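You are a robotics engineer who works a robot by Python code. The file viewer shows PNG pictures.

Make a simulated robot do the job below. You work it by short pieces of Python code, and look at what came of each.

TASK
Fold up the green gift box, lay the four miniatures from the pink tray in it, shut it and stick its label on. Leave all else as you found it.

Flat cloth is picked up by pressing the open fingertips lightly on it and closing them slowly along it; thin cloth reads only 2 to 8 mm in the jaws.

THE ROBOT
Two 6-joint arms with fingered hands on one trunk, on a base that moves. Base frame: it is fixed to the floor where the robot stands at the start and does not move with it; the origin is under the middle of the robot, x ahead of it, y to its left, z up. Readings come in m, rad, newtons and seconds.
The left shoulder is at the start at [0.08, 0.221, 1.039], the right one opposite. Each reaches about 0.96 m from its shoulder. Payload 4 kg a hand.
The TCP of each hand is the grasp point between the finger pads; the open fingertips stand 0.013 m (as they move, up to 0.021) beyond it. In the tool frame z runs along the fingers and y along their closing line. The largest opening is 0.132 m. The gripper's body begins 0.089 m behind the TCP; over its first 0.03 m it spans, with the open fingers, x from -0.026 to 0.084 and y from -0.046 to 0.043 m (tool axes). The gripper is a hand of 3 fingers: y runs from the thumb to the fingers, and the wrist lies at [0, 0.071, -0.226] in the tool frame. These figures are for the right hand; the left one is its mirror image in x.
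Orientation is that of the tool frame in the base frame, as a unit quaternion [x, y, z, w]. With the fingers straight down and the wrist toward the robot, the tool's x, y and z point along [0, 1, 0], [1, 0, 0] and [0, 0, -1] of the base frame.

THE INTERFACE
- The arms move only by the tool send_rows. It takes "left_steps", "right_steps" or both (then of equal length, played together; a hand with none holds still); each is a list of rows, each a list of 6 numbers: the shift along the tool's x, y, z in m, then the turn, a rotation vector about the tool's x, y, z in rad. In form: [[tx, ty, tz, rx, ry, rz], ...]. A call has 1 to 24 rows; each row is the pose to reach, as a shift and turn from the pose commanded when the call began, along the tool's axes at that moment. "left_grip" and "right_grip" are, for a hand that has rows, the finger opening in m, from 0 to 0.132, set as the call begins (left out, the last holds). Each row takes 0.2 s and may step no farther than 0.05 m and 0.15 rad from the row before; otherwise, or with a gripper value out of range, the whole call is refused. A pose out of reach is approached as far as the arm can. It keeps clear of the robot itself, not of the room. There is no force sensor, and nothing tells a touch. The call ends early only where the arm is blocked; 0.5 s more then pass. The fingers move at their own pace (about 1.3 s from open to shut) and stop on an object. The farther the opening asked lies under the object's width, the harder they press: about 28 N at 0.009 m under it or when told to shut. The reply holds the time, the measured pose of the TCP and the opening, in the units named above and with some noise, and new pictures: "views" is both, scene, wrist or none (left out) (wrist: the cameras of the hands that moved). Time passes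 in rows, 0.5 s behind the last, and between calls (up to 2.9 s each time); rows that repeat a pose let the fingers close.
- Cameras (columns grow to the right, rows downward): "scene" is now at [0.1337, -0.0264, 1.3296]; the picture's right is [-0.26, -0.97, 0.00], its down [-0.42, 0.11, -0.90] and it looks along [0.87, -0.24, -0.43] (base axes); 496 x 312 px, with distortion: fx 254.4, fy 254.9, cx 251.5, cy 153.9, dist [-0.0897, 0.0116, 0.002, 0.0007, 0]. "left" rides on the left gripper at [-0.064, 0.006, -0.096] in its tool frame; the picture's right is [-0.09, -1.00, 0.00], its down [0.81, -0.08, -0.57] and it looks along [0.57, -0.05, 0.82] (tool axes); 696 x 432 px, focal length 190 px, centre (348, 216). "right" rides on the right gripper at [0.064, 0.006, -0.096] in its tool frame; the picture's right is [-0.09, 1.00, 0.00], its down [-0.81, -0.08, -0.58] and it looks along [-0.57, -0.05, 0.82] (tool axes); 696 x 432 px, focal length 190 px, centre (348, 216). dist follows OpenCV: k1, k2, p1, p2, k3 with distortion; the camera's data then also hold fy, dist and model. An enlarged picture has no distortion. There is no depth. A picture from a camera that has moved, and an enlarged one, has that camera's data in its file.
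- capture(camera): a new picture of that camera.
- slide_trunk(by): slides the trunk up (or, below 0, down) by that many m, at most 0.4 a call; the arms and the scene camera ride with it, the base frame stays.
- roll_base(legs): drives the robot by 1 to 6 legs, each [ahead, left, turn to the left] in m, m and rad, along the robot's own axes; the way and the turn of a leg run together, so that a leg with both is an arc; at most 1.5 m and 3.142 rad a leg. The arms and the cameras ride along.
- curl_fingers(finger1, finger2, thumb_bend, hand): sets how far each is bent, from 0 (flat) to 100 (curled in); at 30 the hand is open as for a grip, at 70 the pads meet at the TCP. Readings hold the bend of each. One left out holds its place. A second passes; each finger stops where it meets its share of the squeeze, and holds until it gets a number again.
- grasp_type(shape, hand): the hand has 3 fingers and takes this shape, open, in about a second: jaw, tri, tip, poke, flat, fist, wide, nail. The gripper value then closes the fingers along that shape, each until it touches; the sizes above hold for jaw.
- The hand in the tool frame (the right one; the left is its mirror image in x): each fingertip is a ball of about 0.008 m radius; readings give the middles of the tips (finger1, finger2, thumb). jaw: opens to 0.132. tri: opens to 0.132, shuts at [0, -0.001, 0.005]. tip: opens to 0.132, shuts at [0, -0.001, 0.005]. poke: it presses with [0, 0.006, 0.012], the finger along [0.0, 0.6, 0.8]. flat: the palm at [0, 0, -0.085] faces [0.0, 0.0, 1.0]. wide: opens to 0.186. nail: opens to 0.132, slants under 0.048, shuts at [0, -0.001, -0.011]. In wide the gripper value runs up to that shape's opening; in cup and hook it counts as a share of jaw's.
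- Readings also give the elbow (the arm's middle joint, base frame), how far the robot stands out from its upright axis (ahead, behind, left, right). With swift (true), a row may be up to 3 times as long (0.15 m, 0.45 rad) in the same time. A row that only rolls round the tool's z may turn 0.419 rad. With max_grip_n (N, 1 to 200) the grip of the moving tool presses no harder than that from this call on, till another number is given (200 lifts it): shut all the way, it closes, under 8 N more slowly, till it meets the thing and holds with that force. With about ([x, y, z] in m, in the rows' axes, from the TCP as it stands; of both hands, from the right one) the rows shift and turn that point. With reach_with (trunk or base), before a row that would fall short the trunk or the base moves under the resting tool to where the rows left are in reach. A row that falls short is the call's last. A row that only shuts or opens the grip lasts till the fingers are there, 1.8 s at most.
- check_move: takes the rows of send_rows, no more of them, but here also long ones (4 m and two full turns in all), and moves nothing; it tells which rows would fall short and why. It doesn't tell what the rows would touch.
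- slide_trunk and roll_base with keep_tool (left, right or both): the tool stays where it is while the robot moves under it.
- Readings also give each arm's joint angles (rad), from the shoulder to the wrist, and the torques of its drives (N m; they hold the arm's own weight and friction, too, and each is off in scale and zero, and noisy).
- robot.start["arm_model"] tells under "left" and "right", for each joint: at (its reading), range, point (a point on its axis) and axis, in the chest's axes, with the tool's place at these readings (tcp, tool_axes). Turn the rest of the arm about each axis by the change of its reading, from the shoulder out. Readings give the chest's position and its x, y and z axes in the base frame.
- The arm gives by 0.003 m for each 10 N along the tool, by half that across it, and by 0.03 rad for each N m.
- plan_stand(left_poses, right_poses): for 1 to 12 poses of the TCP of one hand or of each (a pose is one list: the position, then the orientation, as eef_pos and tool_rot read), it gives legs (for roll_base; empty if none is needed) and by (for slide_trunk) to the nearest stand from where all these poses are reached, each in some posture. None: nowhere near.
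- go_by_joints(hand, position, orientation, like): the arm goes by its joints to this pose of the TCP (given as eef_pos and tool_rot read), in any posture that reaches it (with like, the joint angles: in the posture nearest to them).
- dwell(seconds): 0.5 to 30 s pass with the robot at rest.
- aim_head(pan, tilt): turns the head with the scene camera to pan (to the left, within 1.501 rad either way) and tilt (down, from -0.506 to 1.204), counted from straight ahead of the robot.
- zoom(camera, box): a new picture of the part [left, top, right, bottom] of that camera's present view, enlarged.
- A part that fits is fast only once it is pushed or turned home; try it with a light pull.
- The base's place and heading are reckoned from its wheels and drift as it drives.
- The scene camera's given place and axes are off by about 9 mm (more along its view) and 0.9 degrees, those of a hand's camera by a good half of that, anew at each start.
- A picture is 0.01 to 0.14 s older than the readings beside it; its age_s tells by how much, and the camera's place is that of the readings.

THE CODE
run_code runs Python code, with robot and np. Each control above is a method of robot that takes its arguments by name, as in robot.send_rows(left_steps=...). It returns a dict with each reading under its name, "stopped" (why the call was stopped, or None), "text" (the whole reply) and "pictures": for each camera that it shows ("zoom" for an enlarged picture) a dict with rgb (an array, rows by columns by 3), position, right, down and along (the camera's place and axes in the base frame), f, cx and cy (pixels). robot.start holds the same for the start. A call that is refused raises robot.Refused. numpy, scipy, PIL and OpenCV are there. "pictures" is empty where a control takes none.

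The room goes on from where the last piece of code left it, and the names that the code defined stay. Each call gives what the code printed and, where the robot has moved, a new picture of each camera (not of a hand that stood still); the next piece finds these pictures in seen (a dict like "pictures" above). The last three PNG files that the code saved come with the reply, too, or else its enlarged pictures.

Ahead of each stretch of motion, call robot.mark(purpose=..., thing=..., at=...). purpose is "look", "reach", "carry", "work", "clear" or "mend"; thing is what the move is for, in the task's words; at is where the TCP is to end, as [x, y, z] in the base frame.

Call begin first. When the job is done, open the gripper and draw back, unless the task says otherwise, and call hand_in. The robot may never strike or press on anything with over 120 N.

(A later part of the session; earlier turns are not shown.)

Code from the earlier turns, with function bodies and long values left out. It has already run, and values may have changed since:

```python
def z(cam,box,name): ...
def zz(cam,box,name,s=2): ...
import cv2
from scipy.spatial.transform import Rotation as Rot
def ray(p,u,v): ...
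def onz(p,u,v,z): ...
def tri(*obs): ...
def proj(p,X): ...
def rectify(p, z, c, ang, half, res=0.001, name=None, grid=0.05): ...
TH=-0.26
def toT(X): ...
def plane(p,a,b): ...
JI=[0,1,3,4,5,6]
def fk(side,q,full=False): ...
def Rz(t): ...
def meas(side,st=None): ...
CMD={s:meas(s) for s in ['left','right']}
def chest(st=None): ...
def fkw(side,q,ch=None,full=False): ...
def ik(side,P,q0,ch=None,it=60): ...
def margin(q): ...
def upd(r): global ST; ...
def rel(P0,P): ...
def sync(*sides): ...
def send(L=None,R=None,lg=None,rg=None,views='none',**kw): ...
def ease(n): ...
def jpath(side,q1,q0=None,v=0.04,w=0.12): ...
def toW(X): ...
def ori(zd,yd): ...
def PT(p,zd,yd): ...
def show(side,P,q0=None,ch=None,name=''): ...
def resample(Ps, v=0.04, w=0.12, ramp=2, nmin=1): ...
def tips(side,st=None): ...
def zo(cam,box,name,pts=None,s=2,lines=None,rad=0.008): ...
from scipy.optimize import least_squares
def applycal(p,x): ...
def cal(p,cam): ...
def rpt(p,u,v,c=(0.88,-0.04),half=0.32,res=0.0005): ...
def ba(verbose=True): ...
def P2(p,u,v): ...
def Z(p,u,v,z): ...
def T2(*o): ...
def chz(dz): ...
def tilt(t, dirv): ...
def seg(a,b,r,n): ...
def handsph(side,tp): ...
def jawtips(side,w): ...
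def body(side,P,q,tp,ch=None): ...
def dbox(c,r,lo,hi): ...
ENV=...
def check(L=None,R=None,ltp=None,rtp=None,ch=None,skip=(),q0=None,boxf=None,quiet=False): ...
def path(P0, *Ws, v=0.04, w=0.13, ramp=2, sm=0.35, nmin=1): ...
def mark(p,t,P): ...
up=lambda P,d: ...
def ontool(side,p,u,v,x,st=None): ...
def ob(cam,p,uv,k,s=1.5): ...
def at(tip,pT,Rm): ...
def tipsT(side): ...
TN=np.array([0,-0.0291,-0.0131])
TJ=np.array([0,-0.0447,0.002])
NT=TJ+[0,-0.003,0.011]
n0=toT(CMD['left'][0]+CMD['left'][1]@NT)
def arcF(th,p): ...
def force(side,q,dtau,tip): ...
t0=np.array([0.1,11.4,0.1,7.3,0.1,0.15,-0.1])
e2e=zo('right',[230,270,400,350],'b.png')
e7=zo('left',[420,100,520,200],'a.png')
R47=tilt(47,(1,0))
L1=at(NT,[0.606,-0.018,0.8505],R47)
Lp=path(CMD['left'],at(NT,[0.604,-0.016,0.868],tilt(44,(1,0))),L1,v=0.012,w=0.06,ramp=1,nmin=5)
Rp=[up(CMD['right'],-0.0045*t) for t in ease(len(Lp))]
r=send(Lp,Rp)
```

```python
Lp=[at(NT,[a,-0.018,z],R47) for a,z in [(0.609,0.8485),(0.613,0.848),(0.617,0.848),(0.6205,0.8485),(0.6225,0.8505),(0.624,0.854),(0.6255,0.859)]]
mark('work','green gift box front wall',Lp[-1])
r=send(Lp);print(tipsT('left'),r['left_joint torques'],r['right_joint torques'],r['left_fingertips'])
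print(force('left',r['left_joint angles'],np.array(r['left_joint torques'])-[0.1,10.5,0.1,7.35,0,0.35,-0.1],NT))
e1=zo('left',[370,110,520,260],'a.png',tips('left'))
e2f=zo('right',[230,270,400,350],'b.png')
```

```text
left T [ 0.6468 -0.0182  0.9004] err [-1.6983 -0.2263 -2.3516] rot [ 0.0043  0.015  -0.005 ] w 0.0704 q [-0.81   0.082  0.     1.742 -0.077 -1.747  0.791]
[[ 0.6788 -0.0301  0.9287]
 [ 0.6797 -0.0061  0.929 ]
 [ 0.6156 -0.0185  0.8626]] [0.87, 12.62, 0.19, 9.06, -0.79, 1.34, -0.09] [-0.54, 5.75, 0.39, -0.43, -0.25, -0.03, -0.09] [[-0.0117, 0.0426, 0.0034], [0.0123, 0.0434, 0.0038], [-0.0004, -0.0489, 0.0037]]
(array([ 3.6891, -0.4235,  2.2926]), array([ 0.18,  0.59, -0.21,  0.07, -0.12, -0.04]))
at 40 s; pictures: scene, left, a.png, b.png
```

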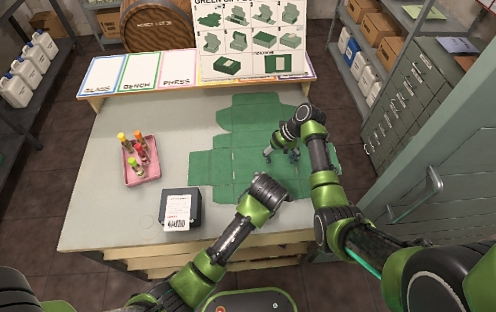

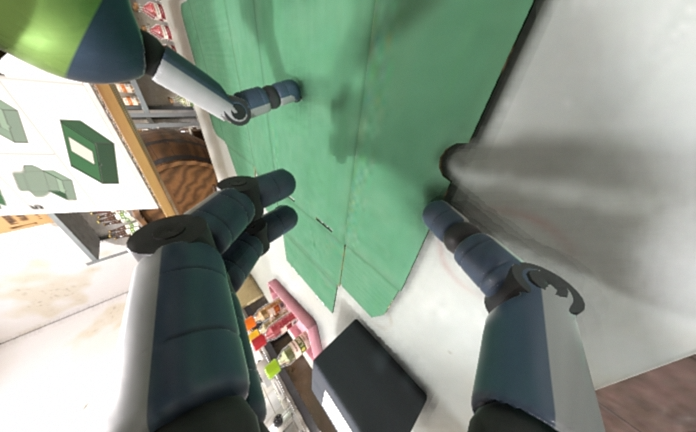

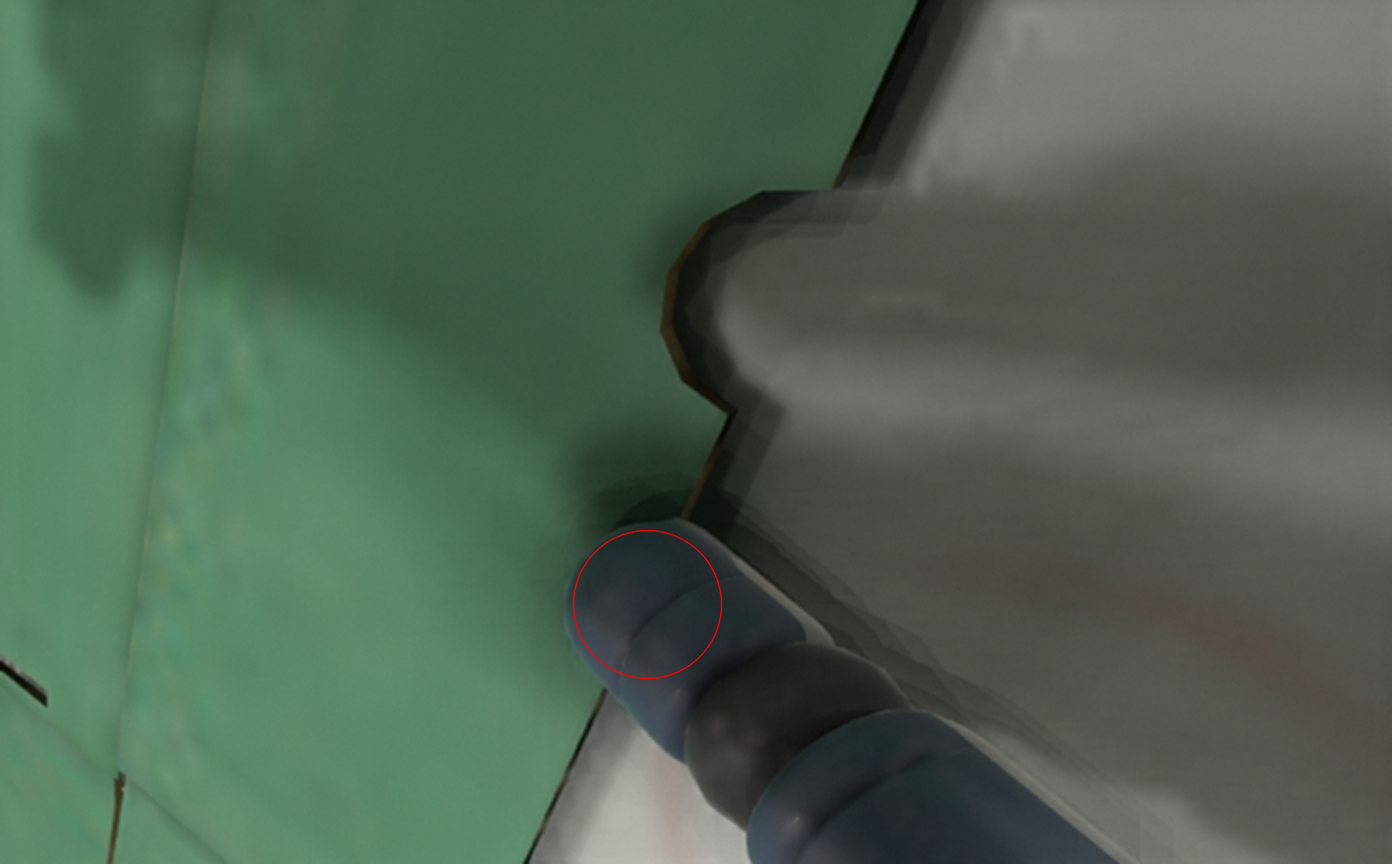

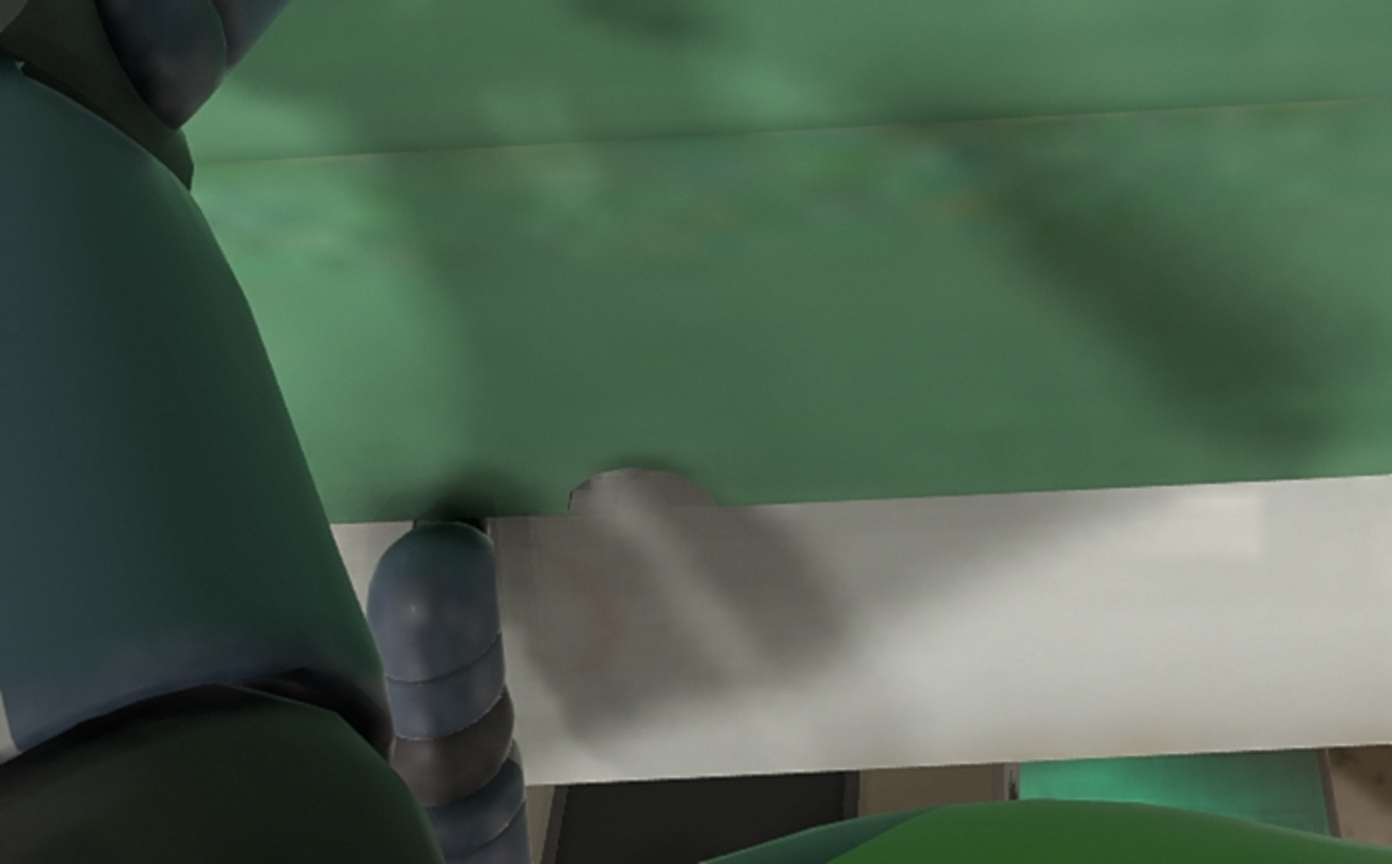

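```python
Lp=[at(NT,[a,-0.018,z],R47) for a,z in [(0.6275,0.8625),(0.6295,0.866),(0.631,0.8695),(0.632,0.873)]]
mark('work','green gift box front wall',Lp[-1])
r=send(Lp);print(tipsT('left'),r['left_joint torques'],r['right_joint torques'],r['left_fingertips'])
print(force('left',r['left_joint angles'],np.array(r['left_joint torques'])-[0.1,10.8,0.1,7.35,0,0.35,-0.1],NT))
e2f=zo('right',[230,270,400,350],'b.png')
```

```text
left T [ 0.6561 -0.0188  0.9169] err [ 1.0515 -0.7666  0.1484] rot [-0.0001  0.0034  0.0015] w 0.0698 q [-0.805  0.099  0.     1.765 -0.087 -1.777  0.785]
[[ 0.6877 -0.0304  0.9456]
 [ 0.6885 -0.0064  0.9459]
 [ 0.6289 -0.0191  0.8826]] [0.0, 10.9, 0.18, 7.92, -0.07, 0.18, -0.11] [0.21, 4.5, 0.66, -0.06, -0.38, -0.23, -0.1] [[-0.0117, 0.0426, 0.0034], [0.0123, 0.0434, 0.0038], [-0.0003, -0.0436, 0.0037]]
(array([-1.0862,  0.6354,  1.8514]), array([ 0.02,  0.12, -0.05,  0.02, -0.01,  0.05]))
at 42 s; pictures: scene, left, b.png
```

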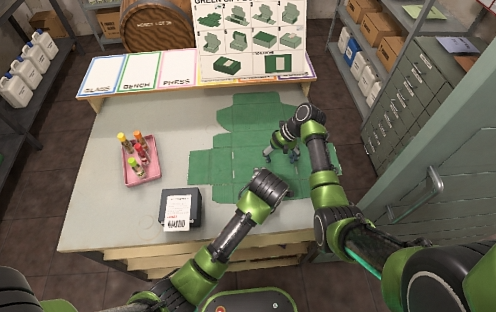

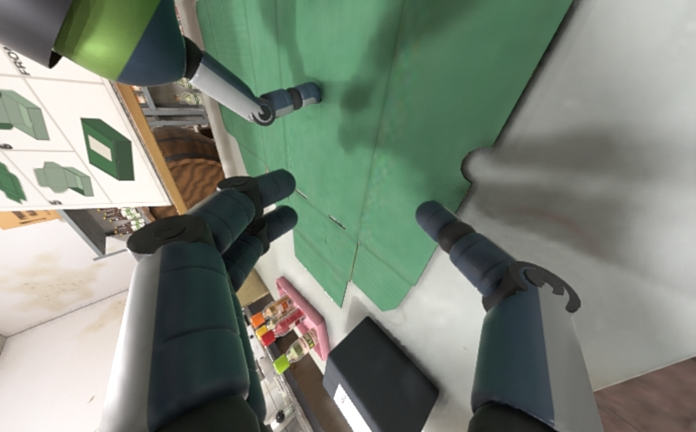

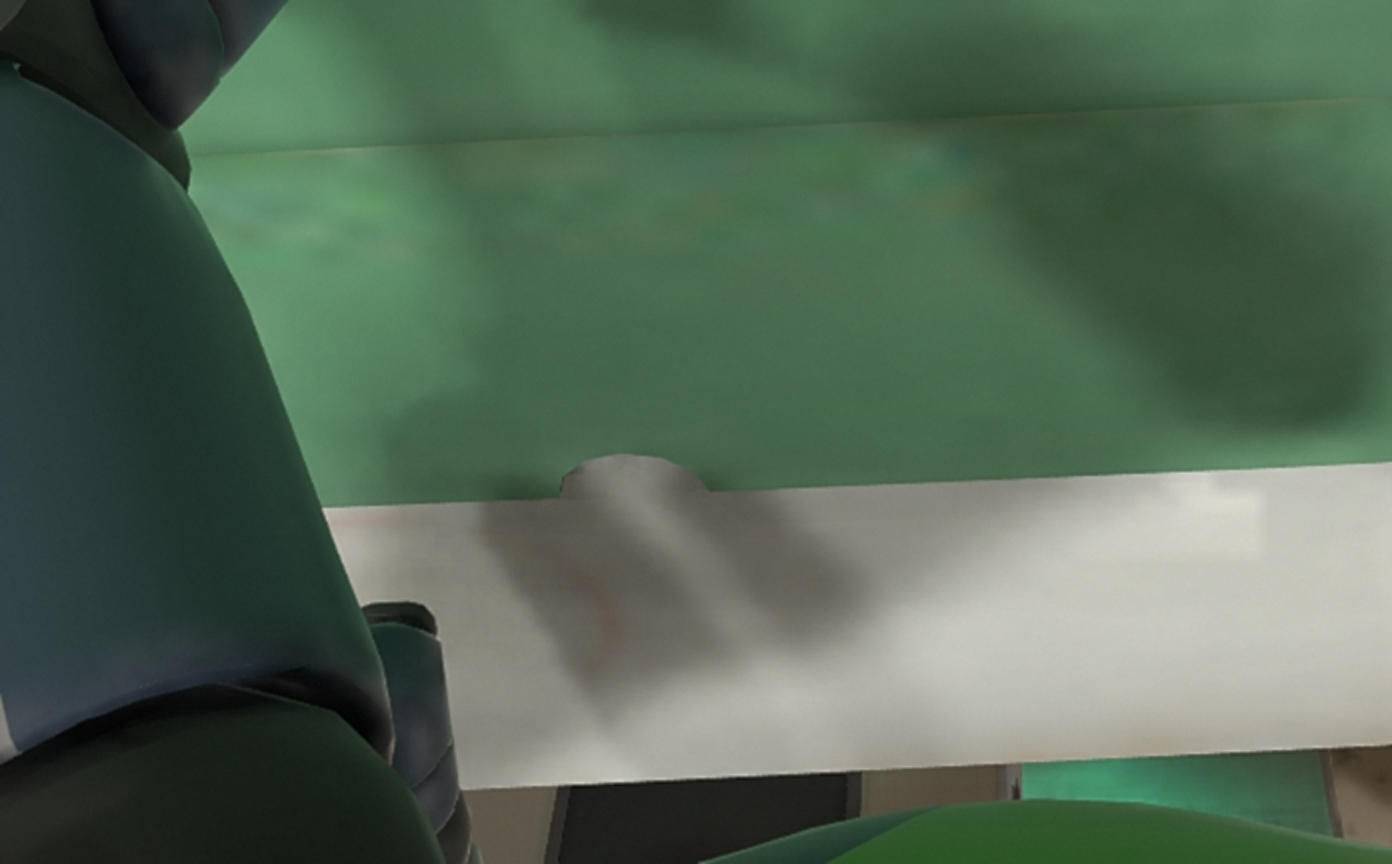

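```python
HX,HY,HW=0.0805,0.121,0.0765
def mir(pl): return [(x,-y) for x,y in pl]
def fl(pl): return [(-x,y) for x,y in pl]
earB=[(0.083,0.1195),(0.083,0.191),(0.086,0.194),(0.139,0.194),(0.151,0.170),(0.155,0.1195)]
wing=[(0.158,0.112),(0.160,0.125),(0.172,0.144),(0.193,0.163),(0.219,0.179),(0.278,0.179),(0.303,0.112)]
outer=[(-HX,HY),(-HX,0.2015),(HX,0.2015),(HX,HY)];strip=[(-0.077,0.2015),(-0.077,0.208),(0.077,0.208),(0.077,0.2015)];inner=[(-0.077,0.208),(-0.0735,0.283),(0.0735,0.283),(0.077,0.208)]
PAN={ # name: parent, hinge point, hinge axis, polygon
'base':(None,(0,0),(1,0),[(-HX,-HY),(-HX,HY),(HX,HY),(HX,-HY)]),
'F':('base',(-HX,0),(0,1),[(-HX,-0.1195),(-HX,0.1195),(-HX-HW,0.1195),(-HX-HW,-0.1195)]),
'B':('base',(HX,0),(0,-1),[(HX,-0.1195),(HX,0.1195),(HX+HW,0.1195),(HX+HW,-0.1195)]),
'eFL':('F',(0,0.1195),(1,0),fl(earB)),'eFR':('F',(0,-0.1195),(-1,0),mir(fl(earB))),
'eBL':('B',(0,0.1195),(1,0),earB),'eBR':('B',(0,-0.1195),(-1,0),mir(earB)),
'lid':('B',(HX+HW,0),(0,-1),[(HX+HW,-0.112),(HX+HW,0.112),(0.310,0.112),(0.310,-0.112)]),
'wL':('lid',(0,0.112),(1,0),wing),'wR':('lid',(0,-0.112),(-1,0),mir(wing)),
'tuck':('lid',(0.310,0),(0,-1),[(0.310,-0.107),(0.310,0.107),(0.366,0.107),(0.378,0.101),(0.383,0.089),(0.383,-0.089),(0.378,-0.101),(0.366,-0.107)]),
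'L':('base',(0,HY),(1,0),outer),'Ls':('L',(0,0.2015),(1,0),strip),'Li':('Ls',(0,0.208),(1,0),inner),
'R':('base',(0,-HY),(-1,0),mir(outer)),'Rs':('R',(0,-0.2015),(-1,0),mir(strip)),'Ri':('Rs',(0,-0.208),(-1,0),mir(inner))}
BX=dict(a=0.770,b=-0.051,yaw=0.0,z=0.852)
def frames(bx):
    Fm={}
    for k,(par,hp,ax,pl) in PAN.items():
        if par is None: Fm[k]=(Rz(bx['yaw'])@Rot.from_rotvec([bx.get('roll',0),bx.get('pitch',0),0]).as_matrix(),np.array([bx['a'],bx['b'],bx['z']]));continue
        Rp_,tp=Fm[par];Rh_=Rot.from_rotvec(np.array([ax[0],ax[1],0])*np.radians(bx.get(k,0))).as_matrix();h=np.array([hp[0],hp[1],0.])
        Fm[k]=(Rp_@Rh_,tp+Rp_@(h-Rh_@h))
    return Fm
def bp(bx,k,x,y,zz_=0):
    Rm,t=frames(bx)[k];return Rm@np.array([x,y,zz_])+t
def polys(bx):
    Fm=frames(bx);return {k:np.array([[x,y,0] for x,y in PAN[k][3]])@Fm[k][0].T+Fm[k][1] for k in PAN}
def blines(bx,keys=None): return [np.r_[v,v[:1]]@Rz(TH).T for k,v in polys(bx).items() if keys is None or k in keys]
def boxdist(c,r,bx):
    out={};Fm=frames(bx)
    for k in PAN:
        l=(c-Fm[k][1])@Fm[k][0];pl=np.array(PAN[k][3],np.float32)*1000
        d2=np.array([max(0,-cv2.pointPolygonTest(pl,(float(x*1000),float(y*1000)),True))/1000 for x,y,_ in l])
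        out[k]=np.hypot(d2,l[:,2])-r-0.001
    return out
def fitbox(bx,free,obs,verbose=True):
    bx=dict(bx);sc=np.array([0.01 if k in('a','b','z') else 0.03 if k in('yaw','roll','pitch') else 5 for k in free])
    def f(x):
        b=dict(bx);b.update(zip(free,x));return np.concatenate([(proj(p,toW(bp(b,k,*xy)))[0]-(np.array(uv)/2-0.25))*np.linalg.norm(toW(bp(b,k,*xy))-p['position'])/p['f']*1000 for p,uv,k,xy in obs])
    s=least_squares(f,[bx.get(k,0) for k in free],x_scale=sc);bx.update(zip(free,[float(v) for v in s.x]))
    if verbose: print({k:round(v,4) for k,v in bx.items()},'res mm',s.fun.round(1))
    return bx
g1=zo('scene',[175,85,350,215],'a.png',lines=blines(BX))
```

```text
at 42 s; pictures: a.png
```

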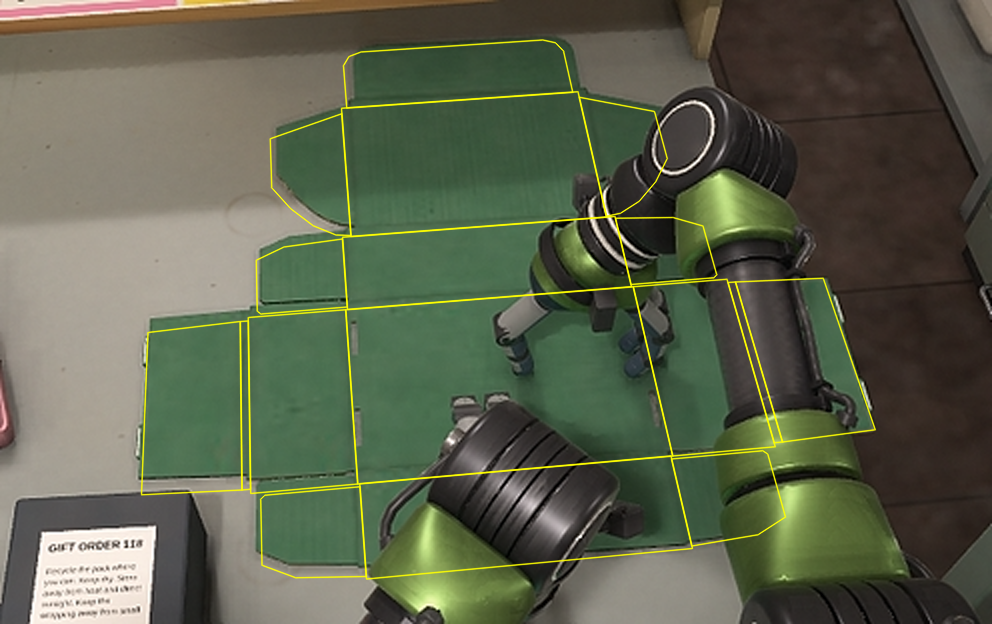

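```python
BX=fitbox(BX,['a','b','yaw'],[(g1,(150,317),'Li',(0.0735,0.283)),(g1,(139,478),'Li',(-0.0735,0.283)),(g1,(277,126),'wL',(0.278,0.179)),(g1,(825,279),'Ri',(0.0735,-0.283)),(g1,(586,88),'lid',(0.31,-0.112)),(g1,(872,429),'Ri',(-0.0735,-0.283))])
def boxenv(bx,keys=('printer','label','door','handle','shelf','card','tray')):
    pts=np.concatenate([np.concatenate([np.linspace(a,b,12) for a,b in zip(v,np.roll(v,-1,0))]) for v in polys(bx).values()])
    return {k:round(float(dbox(pts,0,*ENV[k]).min()),3) for k in keys}
def BP(bx): return (toW([bx['a'],bx['b'],bx['z']]),Rz(TH+bx['yaw']))
def mul(A,B): return (A[0]+A[1]@B[0],A[1]@B[1])
def inv(A): return (-A[1].T@A[0],A[1].T)
def loc(bx,p,zd,yd,tip=(0,0,0)):
    z=np.array(zd,float);z/=np.linalg.norm(z);y=np.array(yd,float);y=y-z*(y@z);y/=np.linalg.norm(y);Rm=np.c_[np.cross(y,z),y,z]
    return mul(BP(bx),(np.array(p,float)-Rm@np.array(tip,float),Rm))
def ltilt(t,d):
    t=np.radians(t);d=np.array([d[0],d[1],0.]);d/=np.linalg.norm(d);return d*np.sin(t)+[0,0,-np.cos(t)],d*np.cos(t)+[0,0,np.sin(t)]
def handsph_extra(side): return ([-0.048*(1 if side=='right' else -1),0.01,-0.135],0.014)
_h=handsph
def handsph(side,tp,_h=_h):
    c,r=_h(side,tp);e=handsph_extra(side);return np.r_[c,[e[0]]],np.r_[r,e[1]]
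B1=dict(BX,a=0.775,b=-0.135,yaw=np.radians(3));B2=dict(BX,a=0.655,b=-0.137,yaw=np.radians(20))
bpath=path(BP(BX),BP(B1),BP(B2),v=0.018,w=0.06,sm=0.3)
def tobx(P,bx): 
    t=toT(P[0]);return dict(bx,a=t[0],b=t[1],yaw=Rot.from_matrix(P[1]).as_rotvec()[2]-TH)
for P in bpath[::2]+bpath[-1:]: print(toT(P[0]).round(3),boxenv(tobx(P,BX),('printer','door')))
print([ (t,boxenv(dict(B2,B=t),('shelf','card'))) for t in (20,25,30,40)])
G=mul(inv(BP(BX)),up(CMD['right'],0.003))
Rp=[mul(P,G) for P in bpath]
Lhold=loc(B2,[0.035,0.045,0.0135],[0,0,-1],[0,1,0])
Lp=path(CMD['left'],(toW([0.63,0.03,0.96]),tilt(45,(1,0.3))),(Lhold[0]+toW([0,0.11,0.09]),Lhold[1]),nmin=len(Rp))
show('left',Lhold)
check(Lp,Rp)
```

```text
{'a': 0.7772, 'b': -0.0508, 'yaw': -0.0271, 'z': 0.852} res mm [ 0.4 -0.2 -0.2 -1.1  0.5  1.9 -0.2 -0.8 -0.7 -0.3  0.1  0.9]
[ 0.777 -0.057  0.852] {'printer': 0.04, 'door': 0.1}
[ 0.776 -0.086  0.852] {'printer': 0.034, 'door': 0.076}
[ 0.773 -0.121  0.852] {'printer': 0.032, 'door': 0.058}
[ 0.743 -0.135  0.852] {'printer': 0.043, 'door': 0.033}
[ 0.708 -0.136  0.852] {'printer': 0.038, 'door': 0.012}
[ 0.673 -0.137  0.852] {'printer': 0.028, 'door': 0.0}
[ 0.655 -0.137  0.852] {'printer': 0.029, 'door': 0.0}
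[ 0.655 -0.137  0.852] {'printer': 0.029, 'door': 0.0}
[(20, {'shelf': 0.042, 'card': 0.068}), (25, {'shelf': 0.04, 'card': 0.065}), (30, {'shelf': 0.051, 'card': 0.073}), (40, {'shelf': 0.085, 'card': 0.101})]
 left q [-0.64  0.31  0.    1.38  0.4  -1.12  2.49] err 0.0000 marg 0.51 elbow [0.373 0.189 1.085] wrist [ 0.648 -0.016  1.091]
left n 18 ikerr 0.0000 marg 0.07 step 0.12 qend [-0.44  0.2   0.    1.8   0.47 -1.48  2.45] {'table': (0.03, 0)}
right n 13 ikerr 0.0182 marg 0.00 step 0.05 qend [ 0.21  0.22  0.    1.5   0.65 -2.01  1.19] {'table': (-0.005, 0)}
arm-arm 0.047 row 0
at 42 s; pictures: none, as the robot has not moved
```

```python
B1=dict(BX,a=0.775,b=-0.125,yaw=np.radians(6));B2=dict(BX,a=0.667,b=-0.127,yaw=np.radians(29))
bpath=path(BP(BX),BP(B1),BP(B2),v=0.018,w=0.06,sm=0.3)
for P in bpath[::2]+bpath[-1:]: print(toT(P[0]).round(3),boxenv(tobx(P,BX),('printer','door')))
print([ (t,boxenv(dict(B2,B=t),('shelf','card'))) for t in (25,30)],[boxenv(dict(B2,F=t),('door','handle')) for t in (20,45,90)])
ch=chz(0.08)
Rp=[mul(P,G) for P in bpath]
Lhold=loc(B2,[0.035,0.045,0.0135],[0,0,-1],[-0.0,1,0])
show('left',Lhold,ch=ch)
Lp=path(up(CMD['left'],0.08),(Lhold[0]+toW([0,0.12,0.10]),Lhold[1]),nmin=len(Rp))
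Q=check(Lp,Rp,ch=ch)
TH3=np.array([0,-0.024,0.004])
for t,x,zz_,y in [(60,-0.143,-0.012,0.095),(45,-0.11,0.06,0.07),(35,-0.058,0.058,0.05)]:
    show('right',loc(B2,[x,y,zz_],*ltilt(t,(1,-0.3)),tip=TH3),ch=ch)
for t,p in [(45,[0.25,0.15,0.012]),(45,[0.15,0.09,0.15]),(45,[0.1,0.09,0.07])]:
    show('left',loc(B2,p,*ltilt(t,(0,-1)),tip=TH3),ch=ch)
```

```text
[ 0.777 -0.056  0.852] {'printer': 0.038, 'door': 0.1}
[ 0.776 -0.085  0.852] {'printer': 0.026, 'door': 0.078}
[ 0.77  -0.117  0.852] {'printer': 0.027, 'door': 0.063}
[ 0.743 -0.126  0.852] {'printer': 0.035, 'door': 0.049}
[ 0.713 -0.126  0.852] {'printer': 0.024, 'door': 0.037}
[ 0.682 -0.127  0.852] {'printer': 0.023, 'door': 0.025}
[ 0.667 -0.127  0.852] {'printer': 0.027, 'door': 0.019}
[ 0.667 -0.127  0.852] {'printer': 0.027, 'door': 0.019}
[(25, {'shelf': 0.037, 'card': 0.062}), (30, {'shelf': 0.046, 'card': 0.068})] [{'door': 0.024, 'handle': 0.047}, {'door': 0.041, 'handle': 0.045}, {'door': 0.092, 'handle': 0.074}]
 left q [-0.63  0.31  0.    1.16  0.36 -0.85  2.56] err 0.0000 marg 0.44 elbow [0.371 0.191 1.164] wrist [ 0.641 -0.009  1.091]
left n 19 ikerr 0.0000 marg 0.23 step 0.11 qend [-0.41  0.13  0.    1.69  0.43 -1.26  2.47] {}
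right n 13 ikerr 0.0000 marg 0.12 step 0.36 qend [ 0.16  0.32  0.    1.11  0.54 -1.89  0.92] {'table': (-0.005, 0)}
arm-arm 0.038 row 0
 right q [-0.16 -0.68  0.    1.89  0.02 -0.86 -0.07] err 0.0000 marg 0.47 elbow [ 0.046 -0.195  1.194] wrist [ 0.348 -0.146  1.037]
 right q [-0.12 -0.51  0.    2.12  0.01 -1.53 -0.1 ] err 0.0000 marg 0.44 elbow [ 0.102 -0.178  1.163] wrist [ 0.444 -0.139  1.141]
 right q [-0.14 -0.24  0.    1.96 -0.01 -1.81 -0.08] err 0.0000 marg 0.19 elbow [ 0.198 -0.168  1.136] wrist [ 0.539 -0.123  1.152]
 left q [-0.13  0.42  0.    0.99  0.07 -1.36 -0.94] err 0.0000 marg 0.64 elbow [0.438 0.254 1.184] wrist [0.767 0.209 1.093]
 left q [-0.36  0.31  0.    1.56  0.06 -1.81 -0.69] err 0.0000 marg 0.20 elbow [0.392 0.227 1.165] wrist [0.708 0.108 1.231]
 left q [-0.44  0.21  0.    1.48  0.05 -1.61 -0.62] err 0.0000 marg 0.40 elbow [0.354 0.231 1.151] wrist [0.665 0.084 1.151]
at 42 s; pictures: none, as the robot has not moved
```

```python
mark('work','green gift box',Rp[-1])
r=upd(robot.slide_trunk(by=0.08,keep_tool='right'));print(r['stopped'],tipsT('right'),r['right_joint torques'],r['right_joint angles'],toT(r['left_eef_pos']),r['chest position'])
print(toT(meas('right')[0]-CMD['right'][0]));sync('left')
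```

```text
None [[ 0.7907 -0.1542  0.8639]
 [ 0.7672 -0.1535  0.8623]
 [ 0.7794 -0.0677  0.8639]] [-0.53, 5.47, 0.38, 0.9, -0.35, 0.84, -0.4] [0.031, 0.442, 0.0, 0.965, 0.695, -1.463, 1.44] [ 0.6549 -0.0192  0.9956] [0.1815, 0.0133, 1.5087]
[0.0044 0.0009 0.0121]
at 44 s; pictures: scene, left
```

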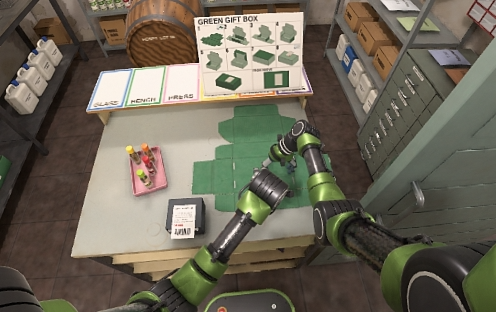

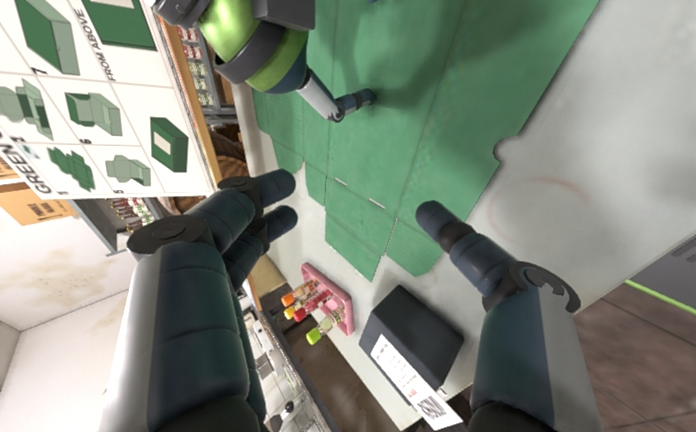

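```python
CMD['right']=(CMD['right'][0]+toW([0.0025,0.001,0]),CMD['right'][1])
G=mul(inv(BP(BX)),up(CMD['right'],0.0035))
Rp=[mul(P,G) for P in bpath]
Lhov=(Lhold[0]+toW([0,0.12,0.10]),Lhold[1])
Lp=path(CMD['left'],(toW([0.65,0.05,1.0]),tilt(35,(1,0.3))),Lhov,nmin=len(Rp))
check(Lp,Rp)
mark('carry','green gift box',Rp[-1])
r=send(Lp[:6],Rp[:6]);print(r['right_joint torques'])
g1=zo('scene',[175,95,350,225],'a.png',lines=blines(tobx(bpath[5],BX)))
```

```text
left n 19 ikerr 0.0000 marg 0.07 step 0.11 qend [-0.4   0.13  0.    1.7   0.43 -1.27  2.47] {}
right n 13 ikerr 0.0000 marg 0.12 step 0.07 qend [ 0.16  0.33  0.    1.11  0.55 -1.88  0.93] {'table': (-0.006, 0)}
arm-arm 0.041 row 0
left T [0.6549 0.0481 0.9953] err [0.3299 0.5034 1.2752] rot [-0.0018 -0.0015  0.0014] w 0.0698 q [-0.614  0.14   0.     1.782  0.195 -1.899  1.25 ]
right T [ 0.7708 -0.1831  0.867 ] err [ 1.2091 -0.3375  8.    ] rot [-0.0041 -0.0039 -0.0034] w 0.0722 q [ 0.164  0.483  0.     0.902  0.646 -1.642  1.171]
[2.26, 8.37, -0.02, 1.93, -0.96, -0.72, 0.6]
at 45 s; pictures: scene, right, left, a.png
```

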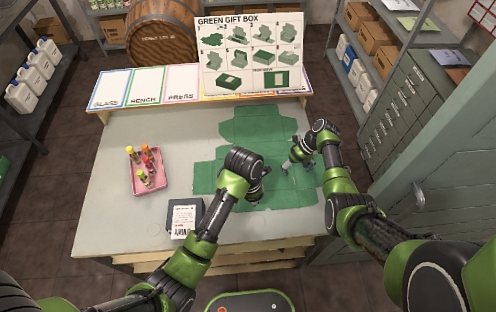

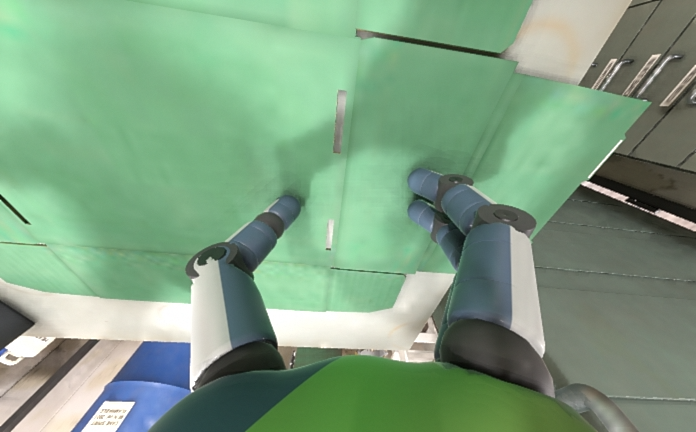

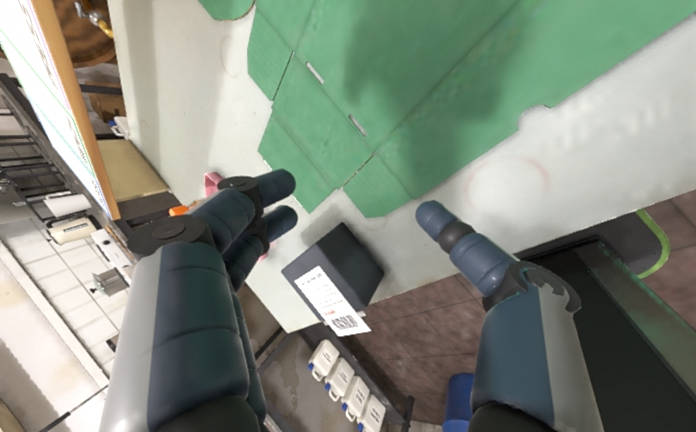

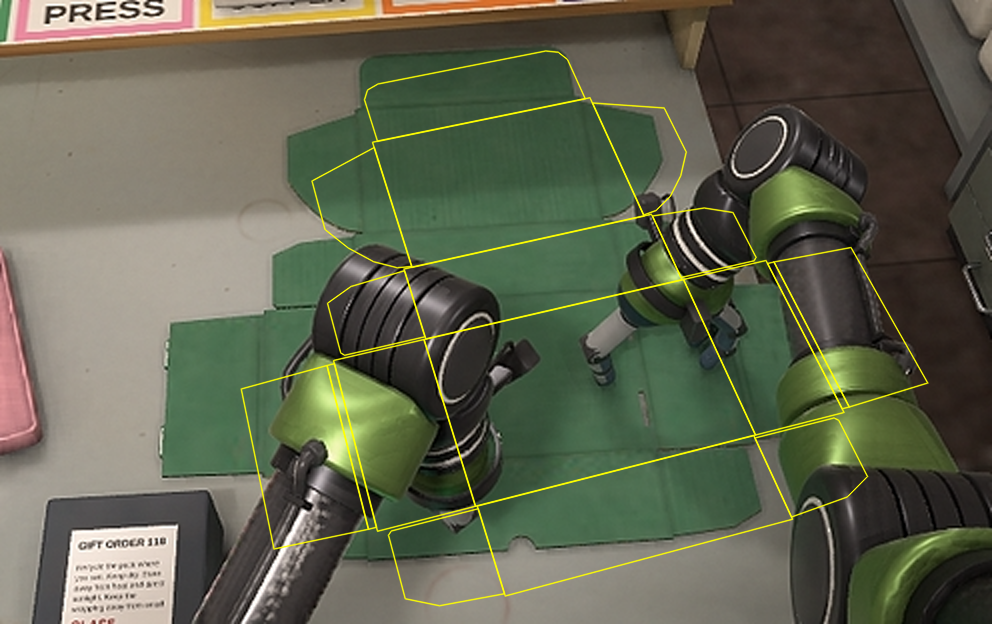

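```python
mark('reach','green gift box',loc(BX,[0.035,0.035,0.02],[0,0,-1],[0,1,0]))
r=upd(robot.grasp_type(shape='wide',hand='left'));print(r['left_fingertips'],r['left_width'],r['left_bend'])
WT=np.array(r['left_fingertips']);sync('left')
def holdpose(bx,x,y,t,h,tp,sgn=1):
    # tips' middle over (x,y) at height h; hand leans t degrees towards the front wall
    t=np.radians(t);tp=np.array(tp);mid=(tp[:2].mean(0)+tp[2])/2
    return loc(bx,[x,y,h],[np.sin(t),0,-np.cos(t)],[0,sgn,0],tip=mid)
Lh0=holdpose(BX,0.035,0.035,20,0.03,WT)
Lp=path(CMD['left'],up(Lh0,0.05),Lh0)
Rf=loc(B2,[-0.175,0.09,0.05],*ltilt(60,(1,-0.4)),tip=TH3)
Rp=path(CMD['right'],(toW([0.74,-0.2,0.93]),CMD['right'][1]),(toW([0.56,-0.17,0.96]),Rf[1]@Rot.from_rotvec([0.15,0,0.3]).as_matrix()),Rf,nmin=len(Lp))
Lp=path(CMD['left'],up(Lh0,0.05),Lh0,nmin=len(Rp))
check(Lp,Rp,rtp=jawtips('right',0.03),boxf=BX)
```

```text
[[-0.0117, 0.1, -0.011], [0.0116, 0.0996, -0.0108], [-0.0002, -0.0991, -0.0132]] 0.1826 [4.0, 4.0, 25.0]
left n 18 ikerr 0.0000 marg 0.13 step 0.11 qend [-0.43  0.51  0.    0.83  0.7  -0.87  1.51] {'table': (0.018, 17)}
   box {'base': (0.018, 17, 15), 'L': (0.015, 17, 15)}
right n 18 ikerr 0.0000 marg 0.07 step 0.22 qend [-0.15 -0.82  0.    2.13 -0.01 -0.95  0.03] {'table': (0.001, 0), 'door': (0.049, 7)}
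   box {'base': (-0.001, 0, 23), 'R': (-0.002, 0, 7)}
arm-arm 0.074 row 7
at 46 s; pictures: scene, right, left
```

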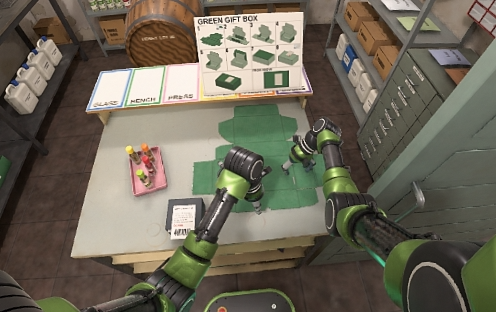

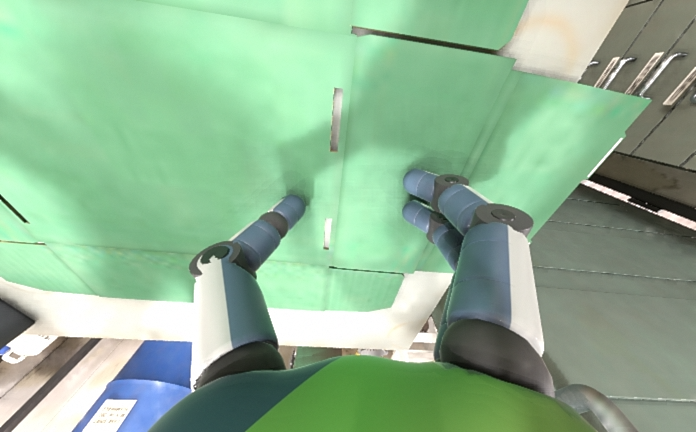

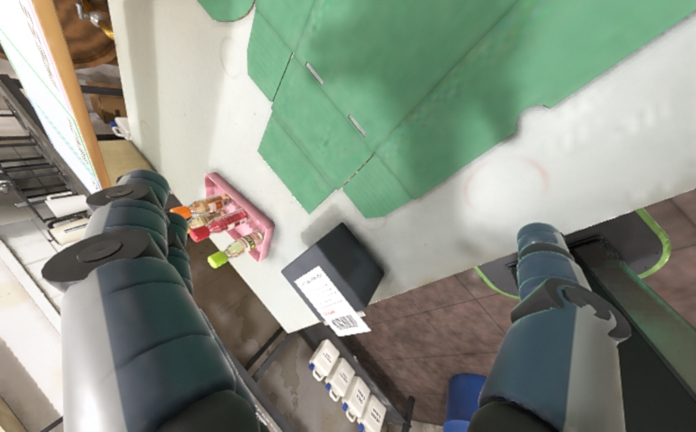

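```python
r=send(Lp,Rp,rg=0.03);print(tipsT('left'),tipsT('right'),r['left_joint torques'],r['right_joint torques'],r['right_fingertips'])
h1=zo('left',[0,100,330,330],'a.png',tips('left'));h2=zo('left',[420,130,696,330],'b.png',tips('left'))
```

```text
left T [ 0.8032 -0.0125  0.9254] err [-13.954    4.6538  54.766 ] rot [ 0.0523 -0.0185 -0.0811] w 0.186 q [-0.436  0.415  0.     1.147  0.571 -1.101  1.623]
right T [ 0.559  -0.1696  0.9571] err [ 80.2099 -37.5391  32.3154] rot [ 0.2918  0.1421 -0.2163] w 0.0288 q [ 0.229 -0.531  0.     2.178  0.258 -1.538 -0.091]
[[ 0.8213  0.0872  0.9474]
 [ 0.7982  0.0903  0.939 ]
 [ 0.7867 -0.1149  0.934 ]] [[ 0.5782 -0.1632  0.9723]
 [ 0.5761 -0.1867  0.9667]
 [ 0.5467 -0.1638  0.9374]] [-0.59, 15.71, 0.15, 8.03, 0.33, 0.41, -0.14] [0.37, -0.31, -0.21, 8.18, 0.17, 0.36, 0.01] [[0.0121, 0.0216, 0.0051], [-0.0121, 0.0224, 0.0054], [-0.0006, -0.0236, 0.004]]
at 50 s; pictures: scene, right, left, a.png, b.png
```

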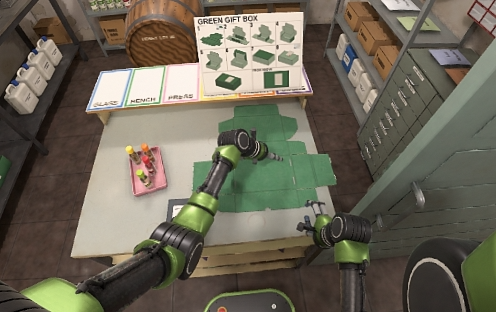

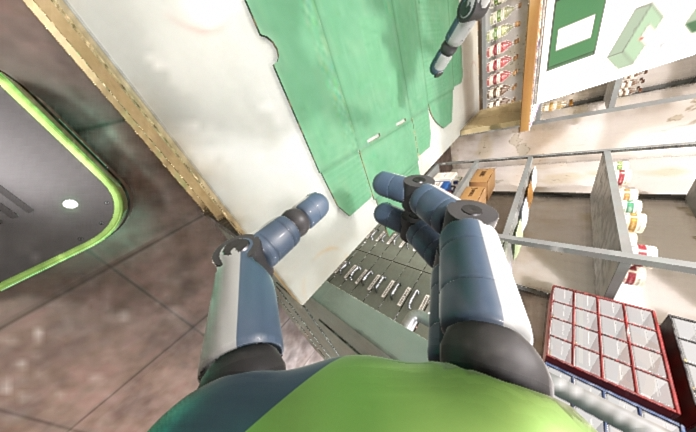

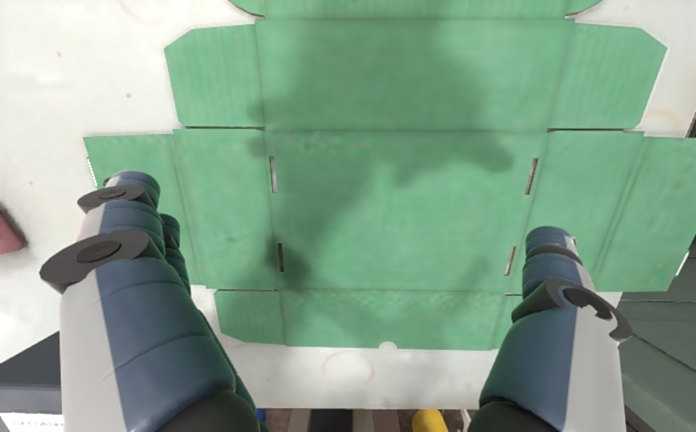

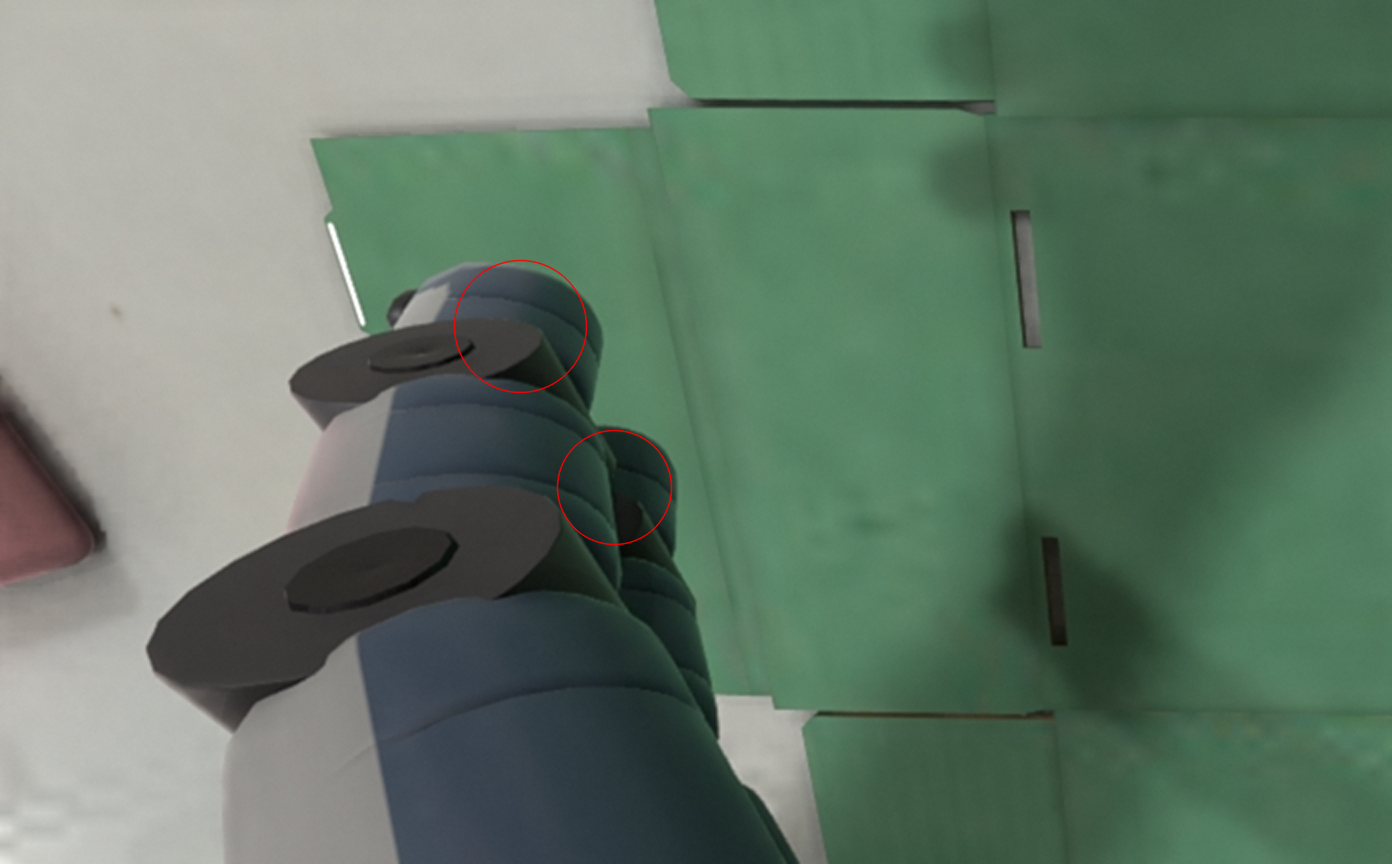

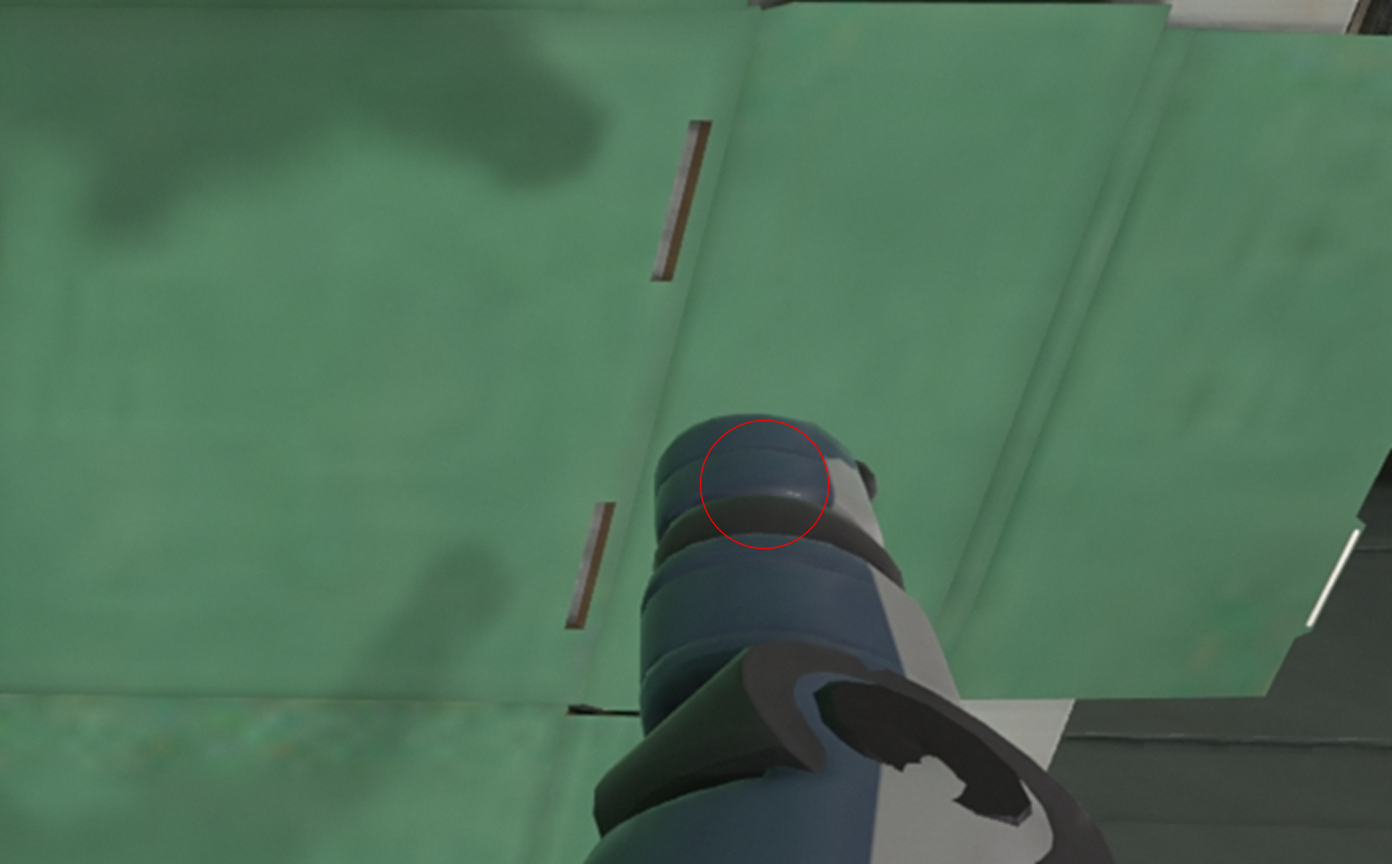

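```python
print(r['text']);print(r['stopped'])
for i,P in enumerate(Rp): print(i,toT(P[0]).round(3),toT(Lp[i][0]).round(3))
```

```text
time: 50.4
left_eef_pos: [0.773, -0.2186, 0.9254]
left_tool_rot: [0.185, 0.967, -0.005, 0.176]
left_width: 0.186
left_shape: wide
left_bend: [2.0, 2.0, 19.0]
left_fingertips: [[-0.0124, 0.1022, -0.0129], [0.0124, 0.1023, -0.013], [0.0001, -0.1029, -0.0153]]
left_joint angles: [-0.436, 0.415, 0.0, 1.147, 0.571, -1.101, 1.623]
left_joint torques: [-0.59, 15.71, 0.15, 8.03, 0.33, 0.41, -0.14]
left_elbow: [0.4587, 0.0871, 1.1845]
right_eef_pos: [0.4966, -0.3076, 0.9571]
right_tool_rot: [0.779, 0.468, 0.319, 0.27]
right_width: 0.0288
right_shape: jaw
right_bend: [61.0, 61.0, 61.0]
right_fingertips: [[0.0121, 0.0216, 0.0051], [-0.0121, 0.0224, 0.0054], [-0.0006, -0.0236, 0.004]]
right_joint angles: [0.229, -0.531, 0.0, 2.178, 0.258, -1.538, -0.091]
right_joint torques: [0.37, -0.31, -0.21, 8.18, 0.17, 0.36, 0.01]
right_elbow: [0.061, -0.1472, 1.1678]
right hand out of reach, approached as far as the arm can: row 14 (row 14: the arm would meet the robot's body; short by 0.003 m and 0.017 rad)
left joints allow a turn about the tool's z of: [5.061, -1.047]
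right joints allow a turn about the tool's z of: [0.0, -2.793]
trunk travel left (down, up): [-0.762, 0.078]
robot x, y, heading: [0.1814, 0.0112, -0.263]
stands out: [0.674, 0.29, 0.315, 0.319]
chest position: [0.1833, 0.0119, 1.5088]
chest axes: [[0.9656, -0.2599, -0.0016], [0.2599, 0.9656, 0.0006], [0.0014, -0.0009, 1.0]]
head pan, tilt: [-0.101, 0.977]
None
0 [ 0.765 -0.186  0.87 ] [0.659 0.046 0.993]
1 [ 0.755 -0.191  0.893] [0.666 0.043 0.99 ]
2 [ 0.736 -0.196  0.921] [0.678 0.039 0.984]
3 [ 0.719 -0.195  0.93 ] [0.689 0.034 0.979]
4 [ 0.702 -0.193  0.935] [0.7   0.03  0.974]
5 [ 0.687 -0.191  0.939] [0.712 0.025 0.969]
6 [ 0.672 -0.189  0.941] [0.723 0.021 0.964]
7 [ 0.656 -0.186  0.944] [0.734 0.016 0.959]
8 [ 0.641 -0.184  0.946] [0.745 0.012 0.953]
9 [ 0.626 -0.181  0.949] [0.757 0.007 0.948]
10 [ 0.611 -0.178  0.951] [0.768 0.003 0.943]
11 [ 0.595 -0.175  0.953] [ 0.779 -0.002  0.937]
12 [ 0.578 -0.172  0.954] [ 0.791 -0.006  0.931]
13 [ 0.56  -0.167  0.954] [ 0.802 -0.011  0.924]
14 [ 0.538 -0.16   0.95 ] [ 0.813 -0.016  0.913]
15 [ 0.509 -0.146  0.938] [ 0.817 -0.017  0.893]
16 [ 0.489 -0.137  0.929] [ 0.817 -0.017  0.878]
17 [ 0.479 -0.132  0.925] [ 0.817 -0.017  0.871]
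at 50 s; pictures: none, as the robot has not moved
```

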